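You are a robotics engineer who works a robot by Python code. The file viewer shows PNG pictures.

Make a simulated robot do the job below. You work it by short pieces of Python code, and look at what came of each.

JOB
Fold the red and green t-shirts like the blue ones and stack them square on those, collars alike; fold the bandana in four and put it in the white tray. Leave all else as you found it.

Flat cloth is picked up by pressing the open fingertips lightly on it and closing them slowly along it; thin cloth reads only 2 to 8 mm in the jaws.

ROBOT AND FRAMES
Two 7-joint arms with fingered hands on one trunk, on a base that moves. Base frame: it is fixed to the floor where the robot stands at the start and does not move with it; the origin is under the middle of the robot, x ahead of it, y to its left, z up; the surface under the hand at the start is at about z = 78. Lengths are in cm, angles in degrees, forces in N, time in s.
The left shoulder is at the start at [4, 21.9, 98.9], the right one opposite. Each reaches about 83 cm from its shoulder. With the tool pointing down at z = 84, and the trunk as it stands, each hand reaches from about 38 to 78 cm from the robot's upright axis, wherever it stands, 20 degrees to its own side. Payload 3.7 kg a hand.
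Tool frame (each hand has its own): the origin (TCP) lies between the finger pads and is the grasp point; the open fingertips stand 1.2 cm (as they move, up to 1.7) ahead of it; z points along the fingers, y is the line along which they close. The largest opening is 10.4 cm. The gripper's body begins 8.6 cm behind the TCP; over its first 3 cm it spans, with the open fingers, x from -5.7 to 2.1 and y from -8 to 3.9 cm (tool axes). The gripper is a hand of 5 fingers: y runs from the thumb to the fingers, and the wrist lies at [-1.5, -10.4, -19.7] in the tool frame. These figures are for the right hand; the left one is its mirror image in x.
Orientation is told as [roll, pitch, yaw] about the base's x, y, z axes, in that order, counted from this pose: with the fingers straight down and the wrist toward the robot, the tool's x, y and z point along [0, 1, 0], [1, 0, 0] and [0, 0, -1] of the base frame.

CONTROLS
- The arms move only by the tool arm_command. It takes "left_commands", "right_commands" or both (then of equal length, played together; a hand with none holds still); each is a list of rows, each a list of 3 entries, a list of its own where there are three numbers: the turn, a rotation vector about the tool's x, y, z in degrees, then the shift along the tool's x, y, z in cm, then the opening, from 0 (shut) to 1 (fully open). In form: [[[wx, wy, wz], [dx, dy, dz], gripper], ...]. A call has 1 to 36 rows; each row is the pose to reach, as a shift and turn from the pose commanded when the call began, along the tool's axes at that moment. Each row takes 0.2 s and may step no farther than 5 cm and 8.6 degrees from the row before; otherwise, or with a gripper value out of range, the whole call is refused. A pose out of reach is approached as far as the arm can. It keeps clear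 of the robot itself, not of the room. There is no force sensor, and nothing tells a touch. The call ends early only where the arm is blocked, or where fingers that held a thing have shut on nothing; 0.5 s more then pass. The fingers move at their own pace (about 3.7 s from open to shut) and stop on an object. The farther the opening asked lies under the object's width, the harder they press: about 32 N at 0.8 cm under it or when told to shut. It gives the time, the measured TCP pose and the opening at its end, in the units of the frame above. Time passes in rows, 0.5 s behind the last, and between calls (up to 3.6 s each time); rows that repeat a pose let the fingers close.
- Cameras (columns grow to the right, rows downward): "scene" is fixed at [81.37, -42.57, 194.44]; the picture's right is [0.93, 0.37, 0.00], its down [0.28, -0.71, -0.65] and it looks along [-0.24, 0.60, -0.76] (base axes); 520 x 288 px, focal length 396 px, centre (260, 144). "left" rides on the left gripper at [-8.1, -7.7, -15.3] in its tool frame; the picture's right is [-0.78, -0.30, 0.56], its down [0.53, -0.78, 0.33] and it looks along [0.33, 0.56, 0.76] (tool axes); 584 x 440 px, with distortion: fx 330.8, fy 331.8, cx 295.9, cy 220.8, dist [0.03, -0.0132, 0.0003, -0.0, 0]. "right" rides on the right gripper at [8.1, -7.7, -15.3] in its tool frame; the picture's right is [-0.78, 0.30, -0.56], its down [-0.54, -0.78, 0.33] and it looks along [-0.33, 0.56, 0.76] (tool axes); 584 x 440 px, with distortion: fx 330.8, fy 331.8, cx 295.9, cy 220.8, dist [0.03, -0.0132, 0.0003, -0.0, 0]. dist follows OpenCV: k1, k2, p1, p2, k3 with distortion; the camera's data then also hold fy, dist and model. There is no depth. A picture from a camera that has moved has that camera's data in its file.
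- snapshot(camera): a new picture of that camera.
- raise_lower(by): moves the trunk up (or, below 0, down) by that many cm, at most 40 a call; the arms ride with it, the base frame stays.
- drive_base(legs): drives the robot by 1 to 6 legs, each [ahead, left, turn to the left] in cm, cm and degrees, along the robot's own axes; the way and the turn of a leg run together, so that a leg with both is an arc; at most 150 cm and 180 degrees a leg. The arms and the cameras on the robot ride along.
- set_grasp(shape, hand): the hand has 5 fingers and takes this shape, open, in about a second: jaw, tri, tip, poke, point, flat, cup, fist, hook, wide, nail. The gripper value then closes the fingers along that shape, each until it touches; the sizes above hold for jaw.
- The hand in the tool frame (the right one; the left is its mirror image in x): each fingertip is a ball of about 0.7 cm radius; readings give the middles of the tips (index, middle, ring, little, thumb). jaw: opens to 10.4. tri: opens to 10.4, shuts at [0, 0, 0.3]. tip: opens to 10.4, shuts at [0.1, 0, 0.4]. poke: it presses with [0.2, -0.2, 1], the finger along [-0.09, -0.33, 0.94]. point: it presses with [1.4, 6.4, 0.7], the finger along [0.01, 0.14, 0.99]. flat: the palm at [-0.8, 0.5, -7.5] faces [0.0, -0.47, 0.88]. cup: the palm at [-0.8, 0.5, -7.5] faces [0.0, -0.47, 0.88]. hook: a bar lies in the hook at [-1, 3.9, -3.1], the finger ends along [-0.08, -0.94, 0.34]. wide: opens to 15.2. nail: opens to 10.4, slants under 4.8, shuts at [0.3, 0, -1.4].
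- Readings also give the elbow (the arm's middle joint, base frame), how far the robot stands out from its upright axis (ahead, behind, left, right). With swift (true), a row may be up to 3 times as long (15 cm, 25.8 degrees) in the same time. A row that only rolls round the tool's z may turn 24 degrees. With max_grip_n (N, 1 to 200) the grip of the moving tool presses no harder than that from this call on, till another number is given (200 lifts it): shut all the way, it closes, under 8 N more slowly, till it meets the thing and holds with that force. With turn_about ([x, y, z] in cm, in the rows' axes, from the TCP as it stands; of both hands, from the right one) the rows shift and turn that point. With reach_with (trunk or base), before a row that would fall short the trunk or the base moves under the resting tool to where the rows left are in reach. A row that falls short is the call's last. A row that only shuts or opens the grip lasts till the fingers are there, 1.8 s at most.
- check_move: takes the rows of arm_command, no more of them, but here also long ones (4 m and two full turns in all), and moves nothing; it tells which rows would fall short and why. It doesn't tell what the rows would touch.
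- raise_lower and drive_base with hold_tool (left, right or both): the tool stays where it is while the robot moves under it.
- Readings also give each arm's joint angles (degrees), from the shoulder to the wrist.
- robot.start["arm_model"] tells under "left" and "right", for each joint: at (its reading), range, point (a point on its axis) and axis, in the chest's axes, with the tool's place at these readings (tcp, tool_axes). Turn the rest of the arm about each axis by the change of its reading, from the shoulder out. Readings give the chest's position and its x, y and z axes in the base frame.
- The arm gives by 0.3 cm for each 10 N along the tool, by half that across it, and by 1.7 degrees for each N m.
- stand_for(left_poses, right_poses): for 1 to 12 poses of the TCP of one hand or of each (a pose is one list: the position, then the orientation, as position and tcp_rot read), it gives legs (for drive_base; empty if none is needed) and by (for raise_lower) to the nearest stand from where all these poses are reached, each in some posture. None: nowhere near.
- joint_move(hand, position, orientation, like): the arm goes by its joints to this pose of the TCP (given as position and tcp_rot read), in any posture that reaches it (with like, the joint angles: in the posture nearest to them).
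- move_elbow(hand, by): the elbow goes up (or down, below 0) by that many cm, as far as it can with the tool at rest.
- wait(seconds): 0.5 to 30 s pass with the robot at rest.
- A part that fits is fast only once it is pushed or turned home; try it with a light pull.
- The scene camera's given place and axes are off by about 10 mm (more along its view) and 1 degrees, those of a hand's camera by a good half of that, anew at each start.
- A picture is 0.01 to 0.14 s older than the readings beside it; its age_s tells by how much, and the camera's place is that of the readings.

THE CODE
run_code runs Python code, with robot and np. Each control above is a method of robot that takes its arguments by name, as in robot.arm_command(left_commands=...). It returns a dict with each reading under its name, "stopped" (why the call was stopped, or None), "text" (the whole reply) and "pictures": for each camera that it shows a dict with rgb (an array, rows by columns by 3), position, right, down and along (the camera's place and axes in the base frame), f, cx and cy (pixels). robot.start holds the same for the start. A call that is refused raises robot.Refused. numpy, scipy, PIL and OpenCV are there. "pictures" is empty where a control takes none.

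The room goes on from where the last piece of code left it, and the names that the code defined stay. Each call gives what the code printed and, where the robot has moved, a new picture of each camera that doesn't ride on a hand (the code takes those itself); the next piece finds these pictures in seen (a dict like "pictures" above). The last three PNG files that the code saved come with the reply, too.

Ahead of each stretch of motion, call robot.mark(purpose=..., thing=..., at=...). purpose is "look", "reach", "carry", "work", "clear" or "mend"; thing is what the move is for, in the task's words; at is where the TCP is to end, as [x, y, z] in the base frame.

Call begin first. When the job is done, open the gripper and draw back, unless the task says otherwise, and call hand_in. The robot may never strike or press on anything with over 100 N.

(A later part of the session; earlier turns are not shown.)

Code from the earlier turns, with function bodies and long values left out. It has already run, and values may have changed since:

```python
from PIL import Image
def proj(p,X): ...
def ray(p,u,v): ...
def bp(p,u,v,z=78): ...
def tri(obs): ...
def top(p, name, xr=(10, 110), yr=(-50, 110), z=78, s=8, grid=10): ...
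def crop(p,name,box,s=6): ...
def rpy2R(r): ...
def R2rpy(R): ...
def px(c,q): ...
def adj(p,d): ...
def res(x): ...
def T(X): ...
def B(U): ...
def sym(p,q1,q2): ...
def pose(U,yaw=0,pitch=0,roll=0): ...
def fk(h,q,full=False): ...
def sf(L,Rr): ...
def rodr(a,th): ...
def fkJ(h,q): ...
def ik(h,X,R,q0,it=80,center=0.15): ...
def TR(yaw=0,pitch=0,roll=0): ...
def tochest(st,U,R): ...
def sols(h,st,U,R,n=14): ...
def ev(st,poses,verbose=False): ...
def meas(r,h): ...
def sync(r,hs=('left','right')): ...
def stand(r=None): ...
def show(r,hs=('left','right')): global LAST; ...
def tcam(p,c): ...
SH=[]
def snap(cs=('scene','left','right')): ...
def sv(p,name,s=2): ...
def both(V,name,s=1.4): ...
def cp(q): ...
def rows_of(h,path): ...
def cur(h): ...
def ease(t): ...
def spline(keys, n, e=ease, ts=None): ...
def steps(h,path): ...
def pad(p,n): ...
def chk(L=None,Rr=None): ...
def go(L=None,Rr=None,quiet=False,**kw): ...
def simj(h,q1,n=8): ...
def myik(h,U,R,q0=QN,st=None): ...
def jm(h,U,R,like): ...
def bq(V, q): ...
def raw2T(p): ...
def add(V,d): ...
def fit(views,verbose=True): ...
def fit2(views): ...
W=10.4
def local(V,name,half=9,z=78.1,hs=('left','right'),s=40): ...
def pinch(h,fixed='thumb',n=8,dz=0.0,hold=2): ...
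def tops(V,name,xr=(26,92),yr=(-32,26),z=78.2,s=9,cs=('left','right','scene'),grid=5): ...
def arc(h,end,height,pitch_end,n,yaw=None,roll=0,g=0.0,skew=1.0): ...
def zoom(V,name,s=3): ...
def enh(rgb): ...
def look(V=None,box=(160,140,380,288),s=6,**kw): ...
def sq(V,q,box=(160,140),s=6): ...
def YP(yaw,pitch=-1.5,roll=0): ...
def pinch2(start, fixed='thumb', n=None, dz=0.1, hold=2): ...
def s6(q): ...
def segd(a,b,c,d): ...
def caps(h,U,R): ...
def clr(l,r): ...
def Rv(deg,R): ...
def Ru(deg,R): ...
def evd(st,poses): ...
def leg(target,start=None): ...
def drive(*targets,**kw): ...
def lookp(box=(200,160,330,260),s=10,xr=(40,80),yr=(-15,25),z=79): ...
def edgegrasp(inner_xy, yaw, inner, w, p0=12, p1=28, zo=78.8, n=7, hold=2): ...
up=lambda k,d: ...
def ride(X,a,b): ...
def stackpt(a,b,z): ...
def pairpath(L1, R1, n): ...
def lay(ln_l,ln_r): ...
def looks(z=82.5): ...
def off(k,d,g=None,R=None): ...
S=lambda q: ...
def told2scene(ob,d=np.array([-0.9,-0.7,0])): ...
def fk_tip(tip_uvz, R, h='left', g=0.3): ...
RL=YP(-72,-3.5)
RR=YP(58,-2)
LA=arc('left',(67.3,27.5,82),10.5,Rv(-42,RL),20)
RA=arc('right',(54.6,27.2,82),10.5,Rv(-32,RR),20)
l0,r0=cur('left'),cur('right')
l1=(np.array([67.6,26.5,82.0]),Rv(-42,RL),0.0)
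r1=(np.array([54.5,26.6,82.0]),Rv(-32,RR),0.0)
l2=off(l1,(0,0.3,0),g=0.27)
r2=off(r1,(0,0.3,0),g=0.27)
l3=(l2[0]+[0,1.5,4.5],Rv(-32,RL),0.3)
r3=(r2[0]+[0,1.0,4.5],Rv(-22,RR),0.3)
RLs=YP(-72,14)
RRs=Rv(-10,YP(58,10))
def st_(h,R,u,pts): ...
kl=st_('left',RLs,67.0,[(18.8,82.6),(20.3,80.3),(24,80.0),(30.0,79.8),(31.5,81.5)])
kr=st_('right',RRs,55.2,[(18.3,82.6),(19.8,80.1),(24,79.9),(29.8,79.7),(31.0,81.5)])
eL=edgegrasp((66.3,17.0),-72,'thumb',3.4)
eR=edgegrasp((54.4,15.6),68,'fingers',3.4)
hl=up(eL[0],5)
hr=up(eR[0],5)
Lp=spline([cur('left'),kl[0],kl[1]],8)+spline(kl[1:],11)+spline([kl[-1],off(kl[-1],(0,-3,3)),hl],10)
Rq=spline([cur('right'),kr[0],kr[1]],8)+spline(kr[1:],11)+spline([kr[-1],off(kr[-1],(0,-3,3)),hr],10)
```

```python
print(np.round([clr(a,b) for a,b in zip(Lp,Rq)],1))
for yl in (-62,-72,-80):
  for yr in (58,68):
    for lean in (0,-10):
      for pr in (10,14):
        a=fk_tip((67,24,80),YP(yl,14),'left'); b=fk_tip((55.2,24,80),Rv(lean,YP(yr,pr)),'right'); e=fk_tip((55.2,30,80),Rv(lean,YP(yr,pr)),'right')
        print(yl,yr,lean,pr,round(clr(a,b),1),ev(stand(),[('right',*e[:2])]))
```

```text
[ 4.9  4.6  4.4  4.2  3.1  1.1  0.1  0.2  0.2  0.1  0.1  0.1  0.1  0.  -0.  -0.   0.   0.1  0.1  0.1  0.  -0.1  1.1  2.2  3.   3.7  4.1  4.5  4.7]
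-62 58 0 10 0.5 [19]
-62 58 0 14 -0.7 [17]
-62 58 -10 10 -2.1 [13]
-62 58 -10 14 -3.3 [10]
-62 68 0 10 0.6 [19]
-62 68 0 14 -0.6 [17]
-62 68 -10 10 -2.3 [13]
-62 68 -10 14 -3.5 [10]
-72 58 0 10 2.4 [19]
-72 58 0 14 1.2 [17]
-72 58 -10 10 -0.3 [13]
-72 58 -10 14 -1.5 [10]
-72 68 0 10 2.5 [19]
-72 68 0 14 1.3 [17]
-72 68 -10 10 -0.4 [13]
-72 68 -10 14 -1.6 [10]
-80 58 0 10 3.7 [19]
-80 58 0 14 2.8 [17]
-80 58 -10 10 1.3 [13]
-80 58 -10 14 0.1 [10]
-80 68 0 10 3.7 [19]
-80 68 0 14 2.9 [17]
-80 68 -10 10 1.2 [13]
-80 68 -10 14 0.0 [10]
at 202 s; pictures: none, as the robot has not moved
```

```python
RLs=YP(-77,14); RRs=YP(62,10)
kl=st_('left',RLs,67.0,[(18.8,82.6),(20.3,80.3),(24,80.0),(30.0,79.8),(31.5,81.5)])
kr=st_('right',RRs,55.2,[(18.3,82.6),(19.8,80.1),(24,79.9),(29.8,79.7),(31.0,81.5)])
Lp=spline([cur('left'),kl[0],kl[1]],11)+spline(kl[1:],11)+spline([kl[-1],off(kl[-1],(0,-3,3)),hl],10)
Rq=spline([cur('right'),kr[0],kr[1]],11)+spline(kr[1:],11)+spline([kr[-1],off(kr[-1],(0,-3,3)),hr],10)
c=min(clr(a,b) for a,b in zip(Lp,Rq)); print(c,steps('left',Lp),steps('right',Rq)); chk(Lp,Rq)
assert c>1.5
robot.mark(purpose='work',thing='green t-shirt',at=list(B(kl[-2][0])))
r=go(Lp[:22],Rq[:22],quiet=True)
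robot.mark(purpose='reach',thing='green t-shirt',at=list(B(eL[0][0])))
r=go(Lp[22:],Rq[22:])
V=lookp(box=(220,130,320,220),s=10,xr=(42,80),yr=(0,40),z=80)
```

```text
3.2652230058402703 (np.float64(2.5788066836624197), np.float64(6.755430546073341)) (np.float64(2.2387529239728257), np.float64(3.944210578808229))
CHECK every row is in reach
left fingertips at the last pose, as now bent (base frame): [[60.8, 30.8, 83.9], [62.3, 31.8, 83.9], [63.8, 32.6, 84.3], [65.2, 33.0, 85.4], [58.9, 34.8, 84.9]]
right fingertips at the last pose, as now bent (base frame): [[47.2, 30.2, 84.7], [48.9, 29.9, 84.7], [50.6, 29.8, 85.0], [52.1, 29.5, 86.3], [47.4, 25.6, 83.8]]
t 209.9 stopped None stand [ 14.6  22.8 -18.9 117.9]
left [66.96 14.59 84.77] rpy [ -0.3  11.9 -72. ] w 3.36 err [-0.09 -0.1   0.05] q [ 66  31 -75  85  71 -65  -2] elb [ 55.  48. 107.]
    tips [[-0.62, 2.43, 0.37], [1.13, 2.43, 0.36], [2.78, 2.43, 0.06], [0.04, -2.33, 0.23]]
right [53.47 13.32 84.6 ] rpy [ -0.3 -11.9  67.8] w 3.17 err [-0.01 -0.    0.  ] q [ 56  32 -77 102  82 -45 -28] elb [ 28. -21. 103.]
    tips [[0.66, 2.28, 0.43], [-1.07, 2.4, 0.33], [-2.91, 2.4, 0.12], [-0.04, -2.48, 0.32]]
at 210 s; pictures: scene, b.png, a.png, c.png
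```

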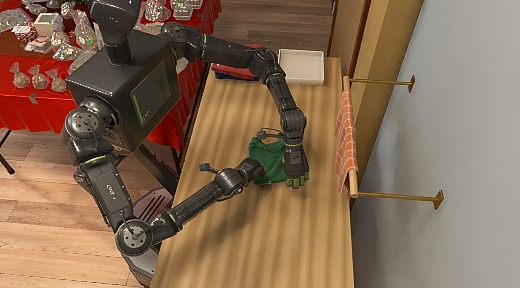

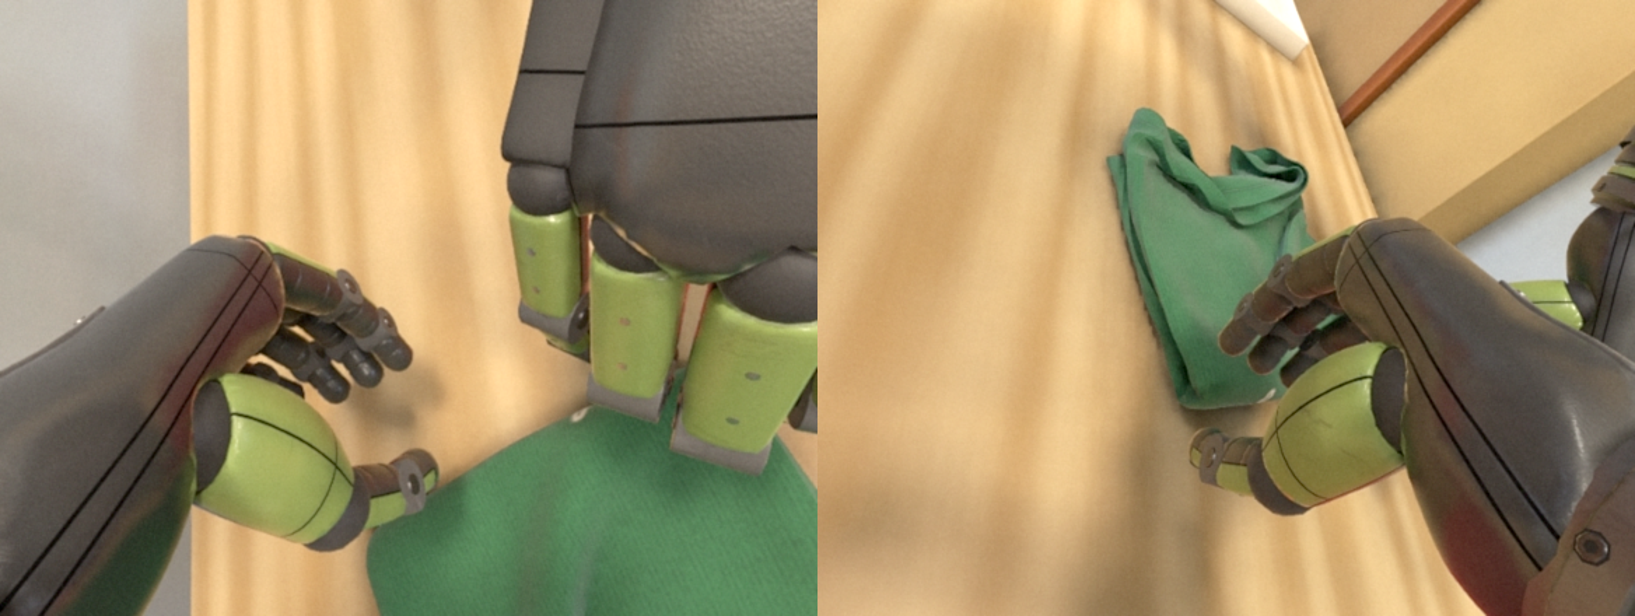

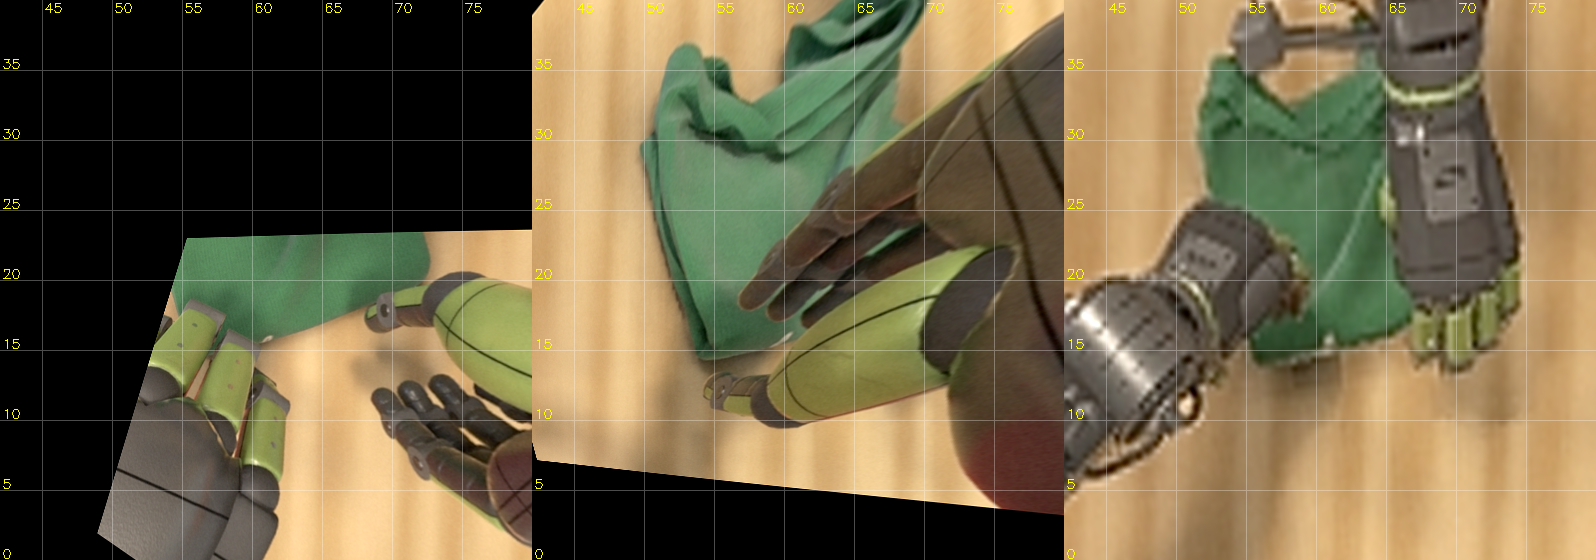

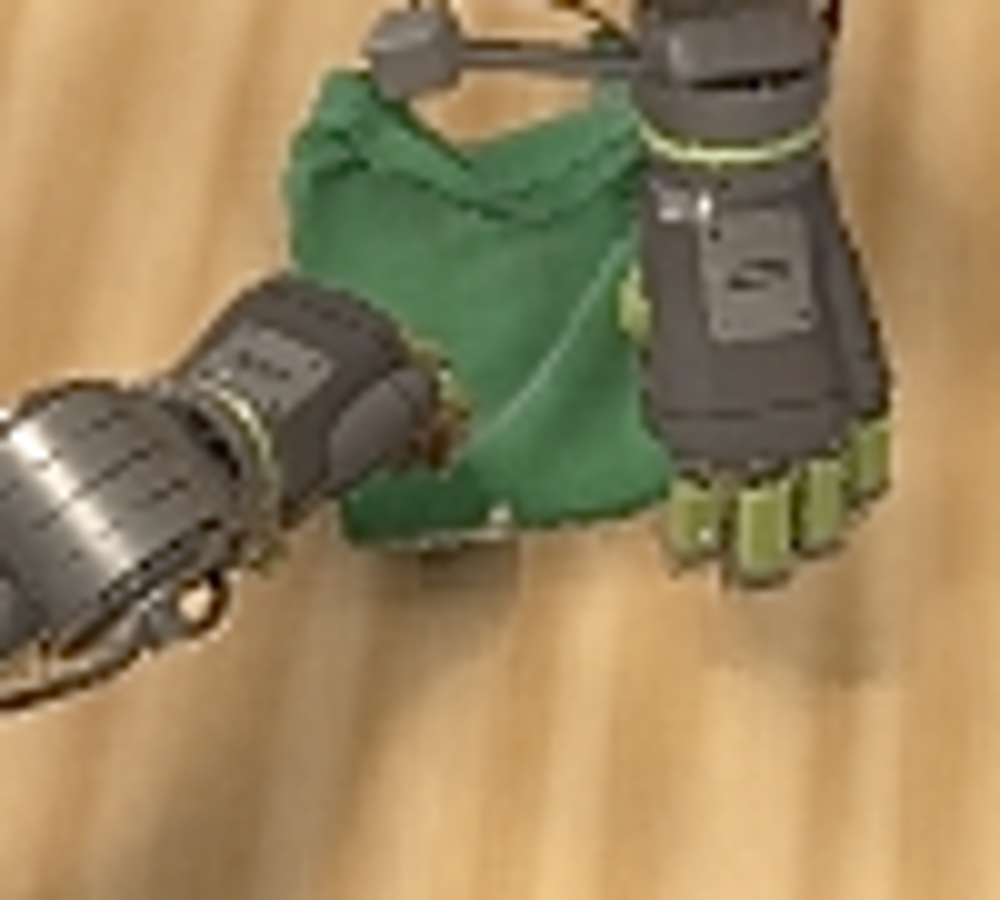

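```python
Ve={c:dict(V[c],rgb=enh(V[c]['rgb'])) for c in V}
crop(Ve['right'],'a.png',(180,50,400,310),5)
Image.fromarray(np.hstack([top(Ve['right'],None,xr=(44,78),yr=(10,48),z=79.5,s=22,grid=5),top(Ve['scene'],None,xr=(44,78),yr=(10,48),z=79.5,s=22,grid=5)])).save('b.png')
```

```text
at 210 s; pictures: a.png, b.png
```

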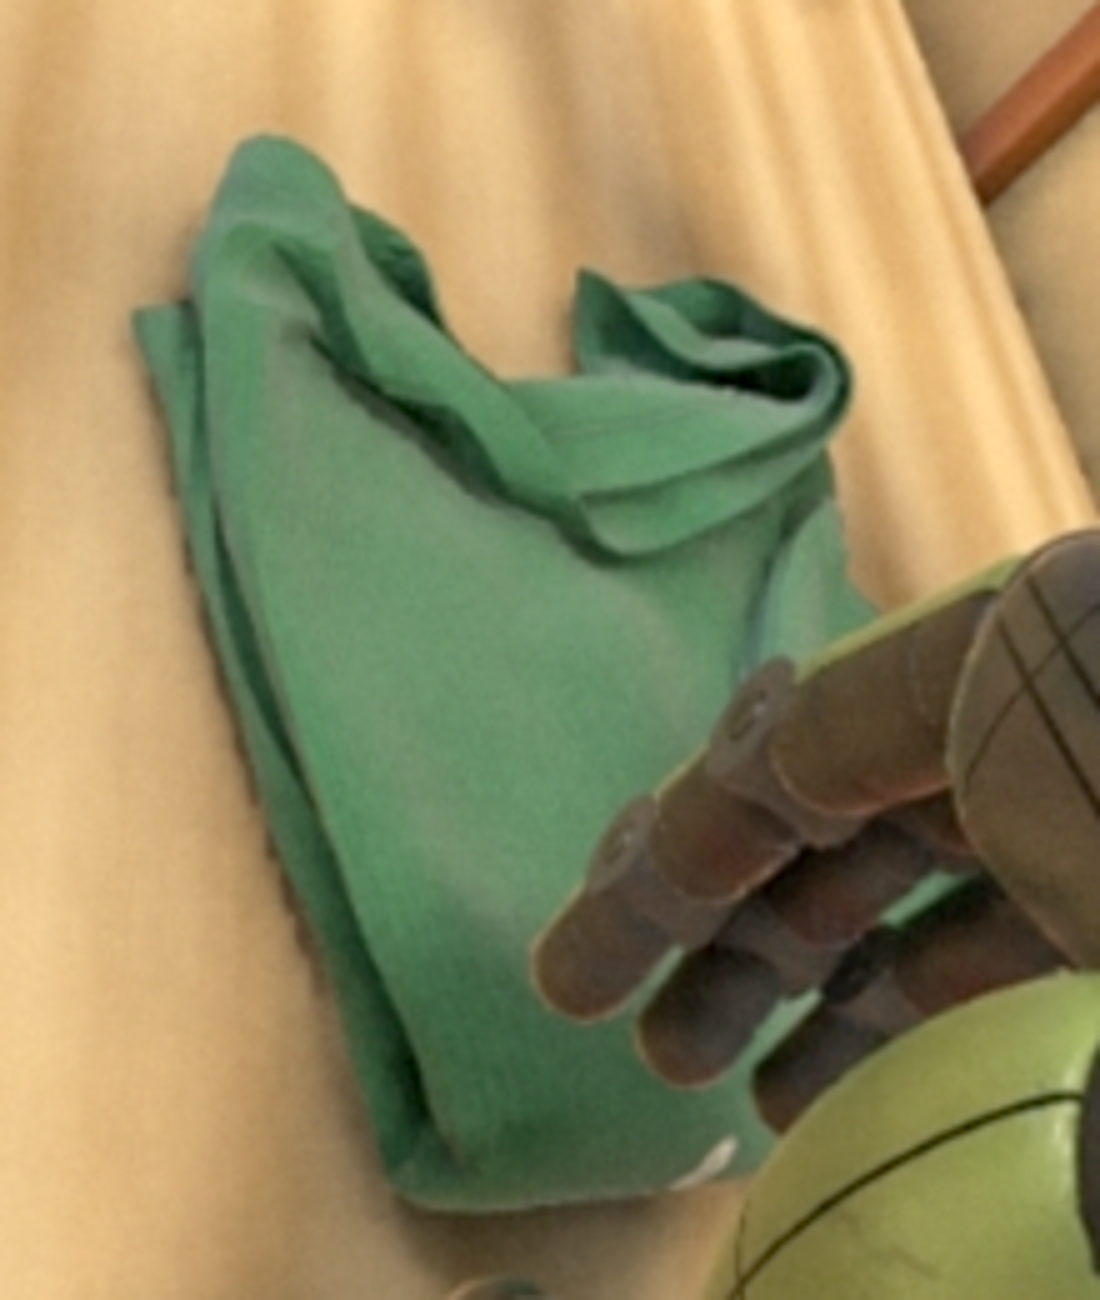

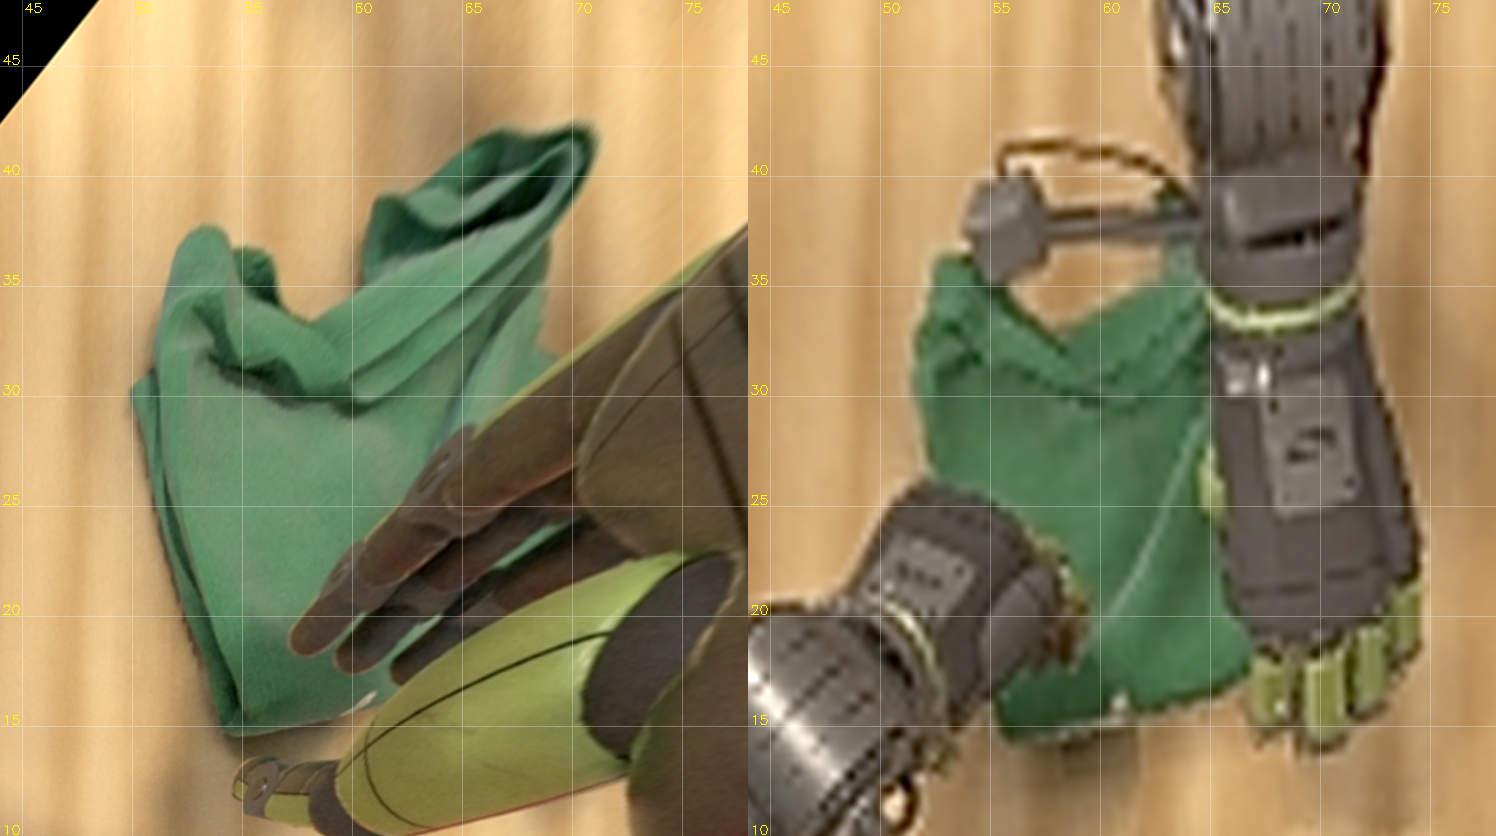

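```python
box=(220,130)
print('speck',tri([bq(V,(578,414)),bq(V,(1266,395))]), tri([bq(V,(578,414)),bq(V,(1266,395)),sq(V,(498,515),box,10)]))
for z in (78.5,79.5,80.5):
    print(z,'near corner',np.round(bp(*bq(V,(1183,406)),z),1),np.round(bp(*sq(V,(345,540),box,10),z),1),'shoulder',np.round(bp(*bq(V,(1107,157)),z),1),'far corner',np.round(bp(*bq(V,(368,535)),z),1),'far side',np.round(bp(*bq(V,(378,612)),z),1),'fold',np.round(bp(*bq(V,(450,478)),z),1))
print('hem near',tri([bq(V,(1143,108)),sq(V,(335,75),box,10)]))
print('hem mid',tri([bq(V,(1243,225)),sq(V,(535,222),box,10)]))
print('notch',tri([bq(V,(1210,176)),sq(V,(460,148),box,10)]))
print(np.round(V['left']['position'],1),np.round(V['right']['position'],1))
Vp=SH[-2]
print('speck before',np.round(bp(*sq(Vp,(390,598),box,10),80),1))
```

```text
speck (array([61.09565574, 16.09801793, 78.8641665 ]), [array([4.7, 4.5]), array([2.6, 3.5])]) (array([60.90522671, 16.09104575, 79.20174662]), [array([7. , 4.1]), array([3.5, 1.9]), array([0.2, 0.4])])
78.5 near corner [55.  15.1 78.5] [55.4 15.2 78.5] shoulder [50.4 31.6 78.5] far corner [73.5 20.3 78.5] far side [73.3 23.9 78.5] fold [68.2 17.9 78.5]
79.5 near corner [54.4 14.6 79.5] [55.5 14.5 79.5] shoulder [49.9 30.3 79.5] far corner [72.8 20.1 79.5] far side [72.6 23.5 79.5] fold [67.7 17.8 79.5]
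80.5 near corner [53.7 14.1 80.5] [55.6 13.8 80.5] shoulder [49.5 29.  80.5] far corner [72.  19.9 80.5] far side [71.9 23.2 80.5] fold [67.2 17.7 80.5]
hem near (array([52.56857093, 36.33038875, 79.74898918]), [array([1.3, 4.3]), array([-0.6, -0.8])])
hem mid (array([61.06455675, 29.92265273, 79.17425041]), [array([-0. ,  1.1]), array([-0.1, -0.3])])
notch (array([57.93175626, 32.84757282, 79.75234673]), [array([0.1, 1.4]), array([-0.1, -0.3])])
[ 57.6  15.9 100.9] [42.   6.1 98.1]
speck before [57.4 11.9 80. ]
at 210 s; pictures: none, as the robot has not moved
```

```python
from scipy.optimize import brentq
def tipspose(inner_xyz,yaw,inner,w,zo):
    a=w/2+0.72; t_,f_=np.array([0,-a,0.3]),np.array([0,a,0.43]); ti,to=(t_,f_) if inner=='thumb' else (f_,t_)
    p=brentq(lambda p:(YP(yaw,p)@(to-ti))[2]-(zo-inner_xyz[2]),-60,60); R=YP(yaw,p)
    return (np.array(inner_xyz,float)-R@ti,R,w/W)
O=np.array([54.8,14.6]); ang=np.radians(15); e1=np.array([np.cos(ang),np.sin(ang)]); e2=np.array([-np.sin(ang),np.cos(ang)])
pk=lambda a,b,z:np.r_[O+a*e1+b*e2,z]
YL,YR=-57,81
dl=[tipspose(pk(15.3,5.6-3.4*t,79.72),YL,'thumb',6.6-3.0*t,79.05) for t in np.linspace(0,1,8)]
dr=[tipspose(pk(3.0,5.2-3.1*t,79.72),YR,'fingers',6.5-2.9*t,79.05) for t in np.linspace(0,1,8)]
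Lp=spline([cur('left'),up(dl[0],3.0),dl[0]],10); Rq=spline([cur('right'),up(dr[0],3.0),dr[0]],10)
# open fully before coming down
Lp=[(U,R,min(dl[0][2],0.33+0.06*(i+1))) for i,(U,R,g) in enumerate(Lp)]; Rq=[(U,R,min(dr[0][2],0.33+0.06*(i+1))) for i,(U,R,g) in enumerate(Rq)]
Lp+=dl[1:]; Rq+=dr[1:]
print(np.round([clr(a,b) for a,b in zip(Lp,Rq)],1)); chk(Lp,Rq)
print([np.round(k[0],1) for k in (dl[0],dl[-1],dr[0],dr[-1])],[np.round(R2rpy(k[1]),1) for k in (dl[0],dl[-1],dr[0],dr[-1])])
eL=edgegrasp(pk(15.3,2.2,0)[:2],YL,'thumb',3.6); eR=edgegrasp(pk(3.0,2.1,0)[:2],YR,'fingers',3.6)
print(evd(stand(),[('left',*eL[0][:2]),('left',*eL[-1][:2]),('right',*eR[0][:2]),('right',*eR[-1][:2])]))
```

```text
[4.7 4.7 4.7 4.7 4.6 4.4 4.3 4.3 4.2 4.1 4.1 4.  4.  4.  4.  4.  4. ]
CHECK every row is in reach
left fingertips at the last pose, as now bent (base frame): [[63.7, 35.5, 79.1], [64.8, 36.8, 79.1], [65.9, 38.1, 79.5], [67.2, 39.0, 80.7], [60.5, 39.1, 79.7]]
right fingertips at the last pose, as now bent (base frame): [[49.4, 32.4, 79.7], [51.1, 32.8, 79.7], [52.8, 32.9, 80.0], [54.3, 33.1, 81.3], [50.6, 27.8, 79.0]]
[array([70.3, 20.6, 79.7]), array([70.4, 18.6, 79.7]), array([55.7, 16.5, 79.7]), array([56.8, 14.9, 79.7])] [array([  0. ,   3.9, -57. ]), array([  0. ,   6.2, -57. ]), array([ 0. , -5.8, 81. ]), array([ 0. , -9.1, 81. ])]
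[(50, (52, 49, 102)), (38, (54, 45, 104)), (39, (30, -13, 96)), (35, (27, -10, 93))]
at 210 s; pictures: scene
```

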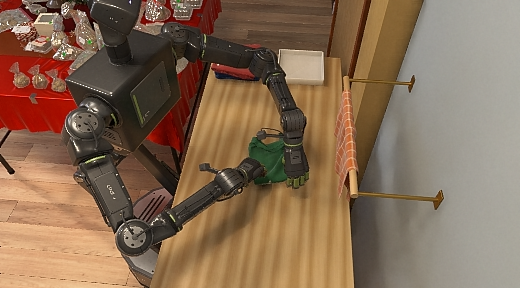

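```python
robot.mark(purpose='mend',thing='green t-shirt',at=list(B(dl[-1][0])))
r=go(Lp,Rq)
V=lookp(box=(220,120,320,210),s=10,xr=(44,80),yr=(4,44),z=79.3)
```

```text
t 214.5 stopped None stand [ 14.6  22.9 -18.9 117.9]
left [70.29 18.56 79.73] rpy [  0.1   5.8 -57.1] w 2.21 err [-0.1  -0.   -0.02] q [ 58  38 -74  85  61 -53   9] elb [ 53.  52. 105.]
    tips [[-0.59, 1.62, 0.32], [1.1, 2.06, 0.4], [2.81, 1.41, 0.12], [-0.14, -1.31, 0.22]]
right [56.69 14.96 79.73] rpy [-0.2 -8.9 81. ] w 3.62 err [-0.07  0.08 -0.02] q [ 56  19 -76  81  94 -54 -55] elb [ 32. -16. 101.]
    tips [[0.61, 2.54, 0.44], [-1.17, 2.53, 0.4], [-2.72, 2.53, 0.08], [-0.03, -2.61, 0.28]]
at 215 s; pictures: scene, b.png, a.png, c.png
```

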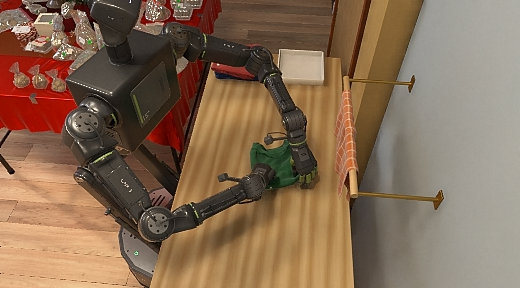

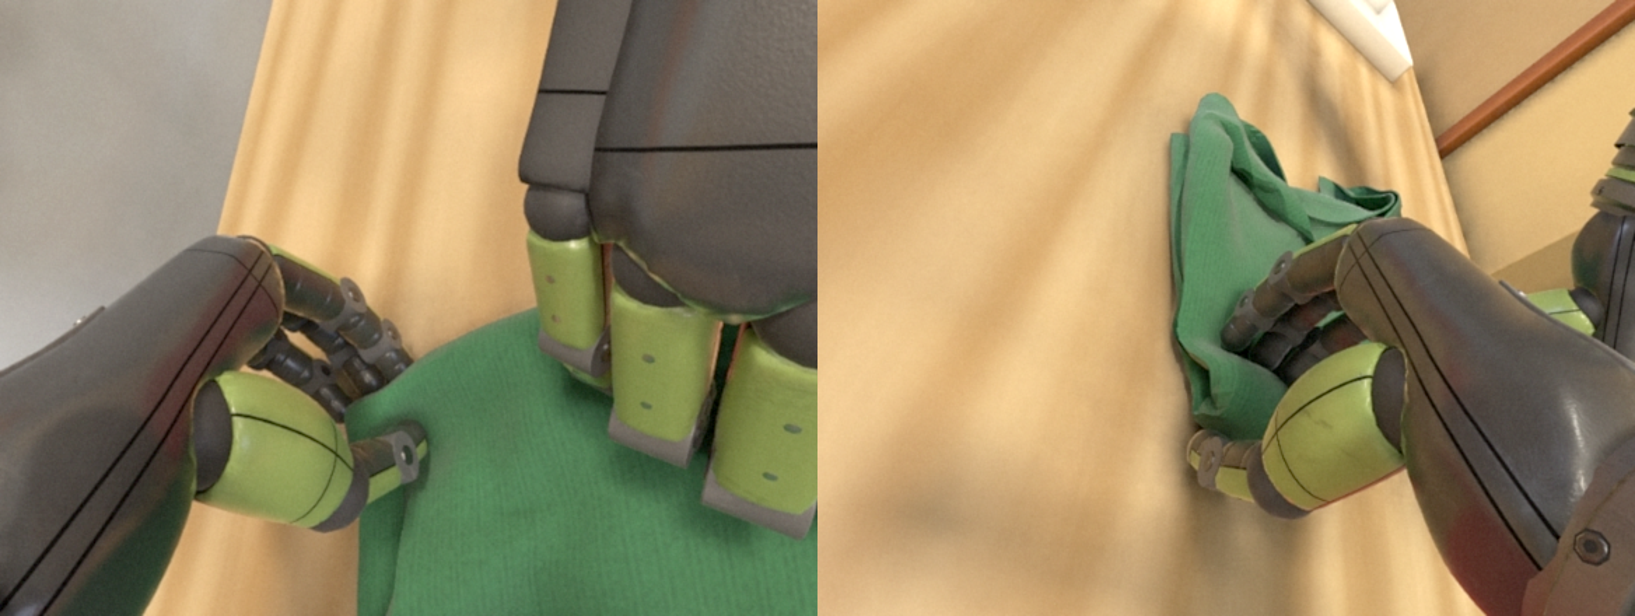

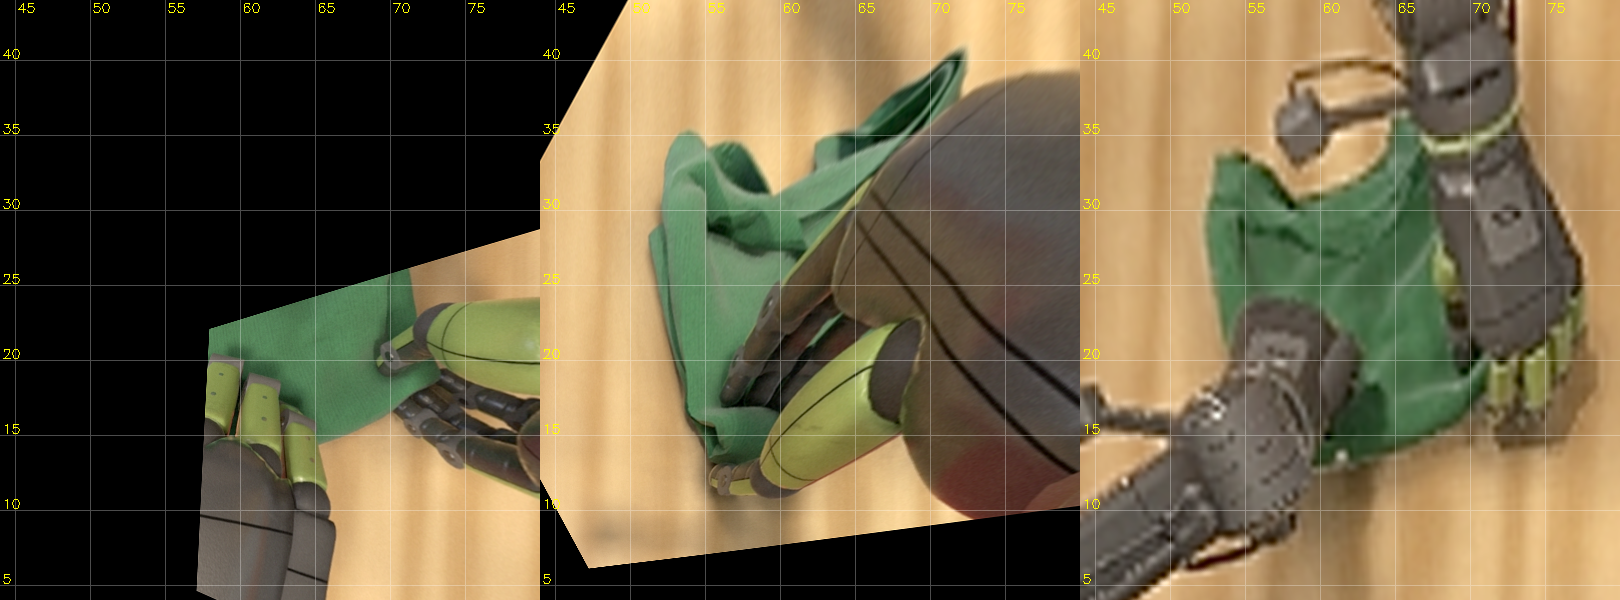

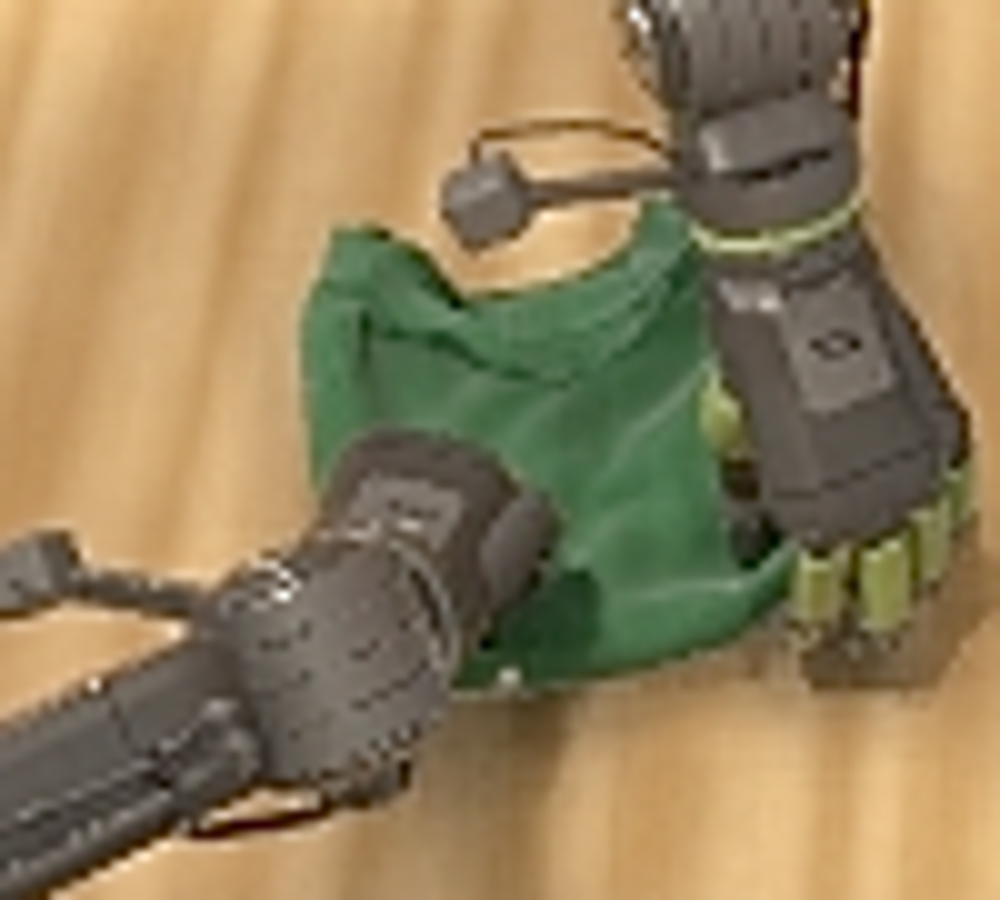

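```python
eL=edgegrasp((69.4,20.0),YL,'thumb',2.2,p0=12,p1=27); eR=edgegrasp((57.05,17.3),YR,'fingers',3.5,p0=12,p1=27)
print(np.round(eL[0][0],1),np.round(eL[-1][0],1),np.round(eR[0][0],1),np.round(eR[-1][0],1),min(clr(a,b) for a,b in zip(eL,eR)))
chk(eL,eR)
robot.mark(purpose='reach',thing='green t-shirt',at=list(B(eL[-1][0])))
r=go(eL,eR)
V=lookp(box=(220,120,320,210),s=10,xr=(44,80),yr=(4,44),z=79.3)
```

```text
[70.4 18.5 79.6] [69.6 19.6 79.6] [56.7 14.8 79.6] [56.9 16.2 79.2] 4.180322631987128
CHECK every row is in reach
left fingertips at the last pose, as now bent (base frame): [[61.9, 37.0, 78.7], [63.2, 38.1, 78.4], [64.0, 39.7, 78.9], [65.6, 40.3, 80.0], [60.3, 39.1, 80.1]]
right fingertips at the last pose, as now bent (base frame): [[49.1, 33.9, 80.0], [50.8, 34.0, 80.0], [52.5, 34.1, 80.2], [54.1, 33.9, 81.5], [50.3, 29.3, 77.7]]
t 217.0 stopped None stand [ 14.6  22.8 -18.9 118. ]
left [69.48 19.65 79.7 ] rpy [  0.1  26.9 -56.8] w 0.7 err [-0.15 -0.    0.05] q [ 66  26 -78  70  68 -73   5] elb [ 55.  45. 106.]
    tips [[-1.02, 1.29, 0.33], [1.13, 1.36, 0.38], [2.79, 0.77, 0.01], [-0.28, -0.33, 0.0]]
right [56.87 16.25 79.39] rpy [ -0.2 -27.3  81.1] w 0.93 err [-0.01  0.04  0.18] q [ 45  19 -66  74 111 -53 -79] elb [ 29. -15.  97.]
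    tips [[0.4, 1.54, 0.44], [-1.17, 1.27, 0.47], [-2.75, 0.95, -0.05], [-0.01, -0.23, -0.15]]
at 217 s; pictures: scene, b.png, a.png, c.png
```

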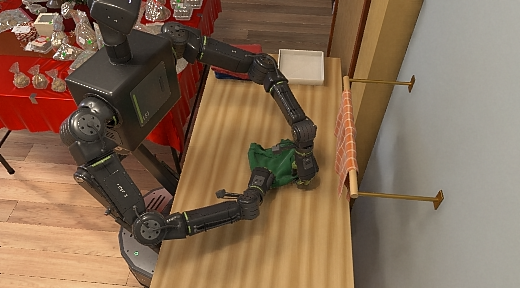

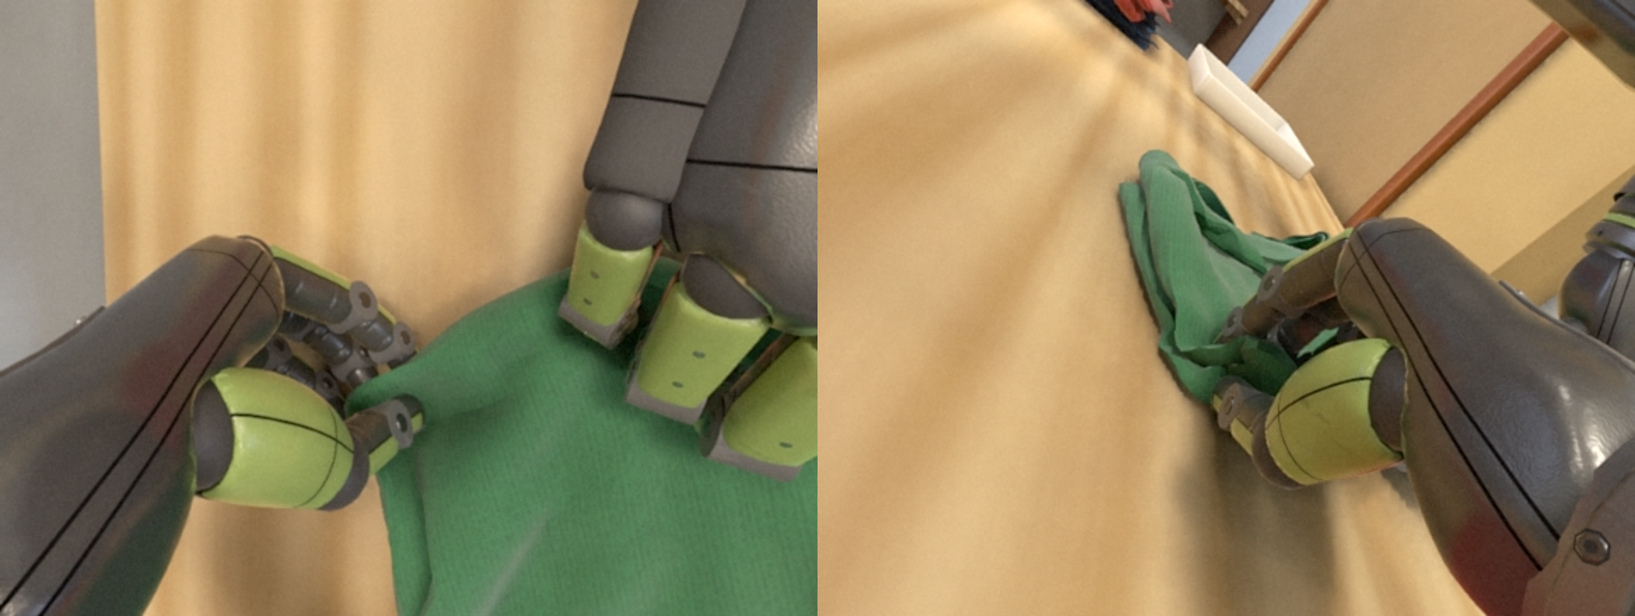

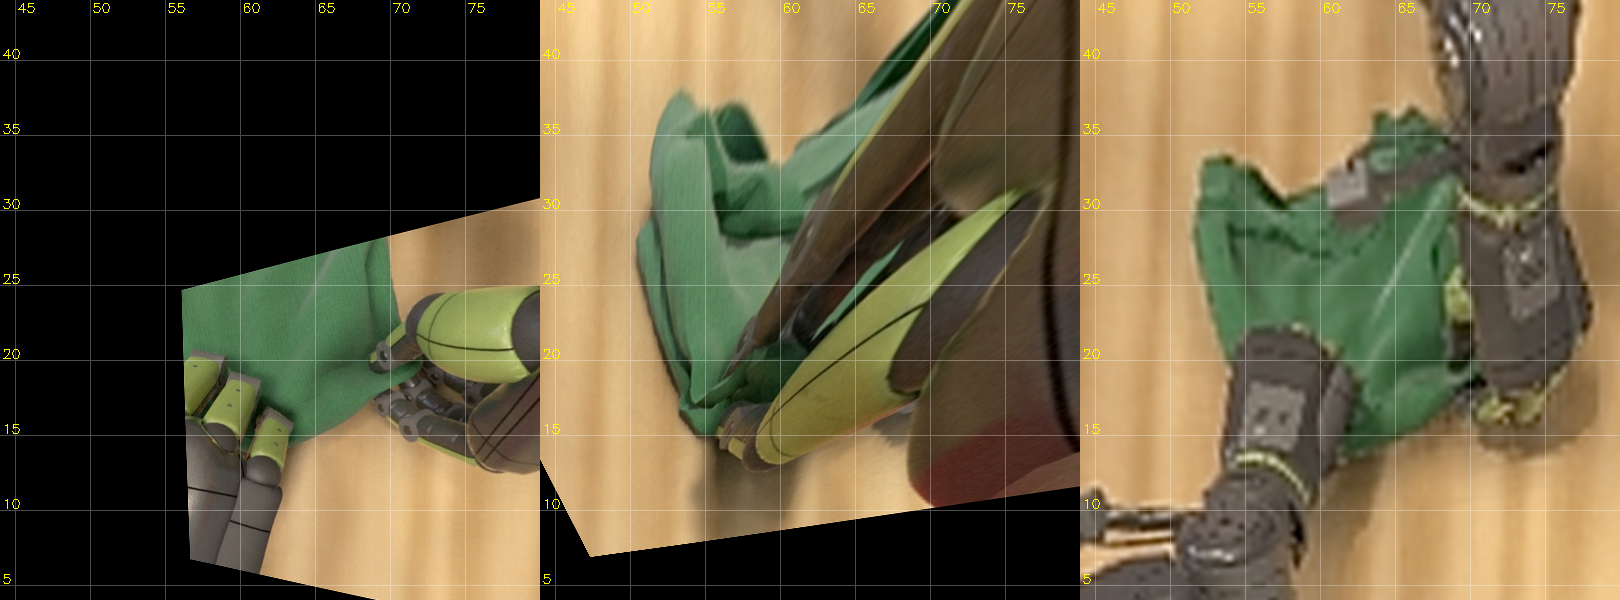

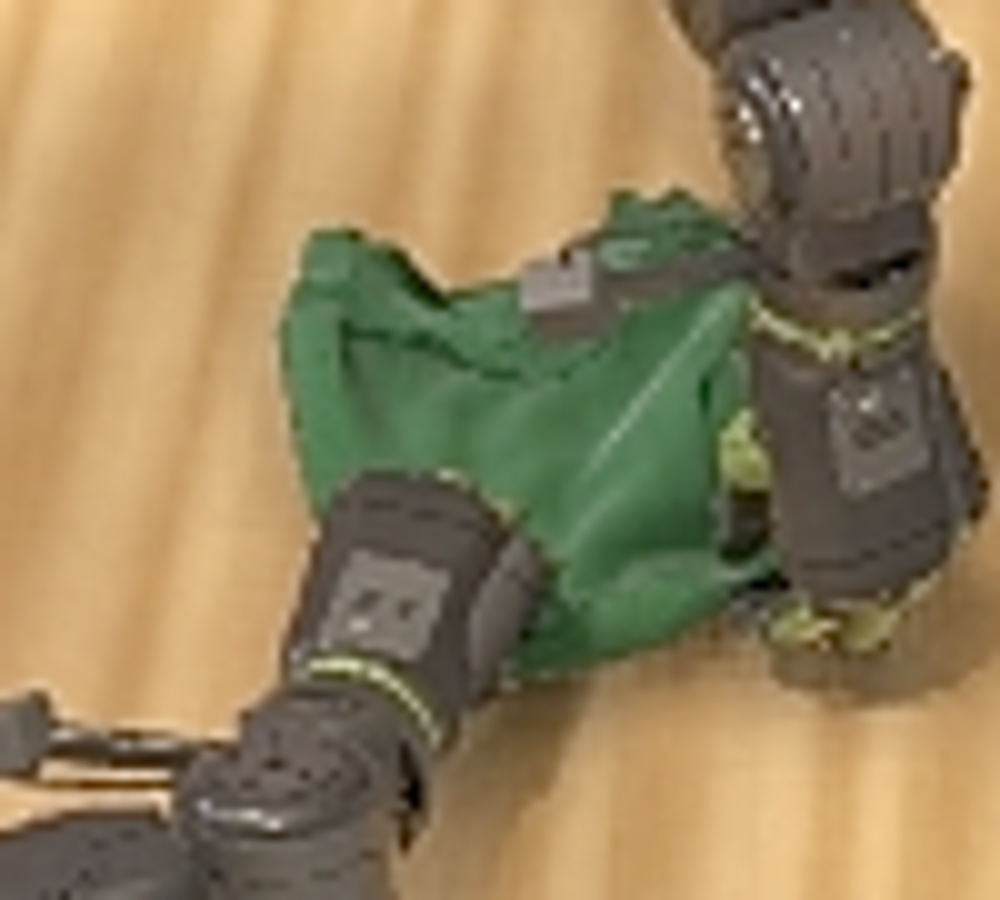

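```python
l0,r0=cur('left'),cur('right'); d=(l0[0]-r0[0]); d[2]=0; d=d/np.linalg.norm(d)*13.3; print(d)
c=np.array([62.0,23.5,106.5])
L1=(c+d/2,YP(-57,0),0.0); R1=(c-d/2,YP(82,0),0.0)
cm=np.array([62.8,20.5,89.0]); Lm=(cm+d/2,YP(-57,14),0.0); Rm=(cm-d/2,YP(81.5,-14),0.0)
Lp=spline([l0,Lm,L1],16); Rq=spline([r0,Rm,R1],16)
print(min(clr(a,b) for a,b in zip(Lp,Rq)),evd(stand(),[('left',*L1[:2]),('right',*R1[:2])])); chk(Lp,Rq)
robot.mark(purpose='carry',thing='green t-shirt',at=list(B(L1[0])))
r=go(Lp,Rq)
V=snap(); Ve={c:dict(V[c],rgb=enh(V[c]['rgb'])) for c in V}
both(Ve,'b.png'); crop(Ve['scene'],'c.png',(200,60,370,200),7)
```

```text
[12.84172253  3.46123713  0.        ]
3.2083560581733073 [(38, (51, 59, 116)), (30, (40, -11, 116))]
CHECK every row is in reach
left fingertips at the last pose, as now bent (base frame): [[58.8, 41.7, 106.1], [60.3, 43.3, 106.1], [61.0, 45.0, 106.5], [61.9, 46.0, 107.7], [58.1, 43.4, 106.4]]
right fingertips at the last pose, as now bent (base frame): [[46.8, 37.9, 106.1], [48.2, 38.0, 106.1], [49.7, 37.8, 106.5], [51.2, 37.9, 107.7], [47.2, 36.3, 106.6]]
t 221.9 stopped None stand [ 14.7  23.  -18.9 118.1]
left [ 68.36  25.29 106.5 ] rpy [ -0.1   0.1 -56.9] w 0.48 err [-0.06  0.06  0.  ] q [ 79  54 -60 106  82 -76  12] elb [ 52.  59. 115.]
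    tips [[-0.78, 1.52, 0.5], [1.05, 1.22, 0.46], [2.77, 0.57, 0.12], [-0.18, -0.27, 0.06]]
right [ 55.53  21.89 106.48] rpy [ 0.1  0.  81.8] w 0.54 err [-0.05  0.12 -0.02] q [ 88   9 -72  90 100 -73 -21] elb [ 40. -12. 117.]
    tips [[0.72, 1.33, 0.5], [-1.13, 1.24, 0.41], [-2.88, 0.68, -0.09], [0.32, -0.27, -0.06]]
at 222 s; pictures: scene, b.png, c.png
```

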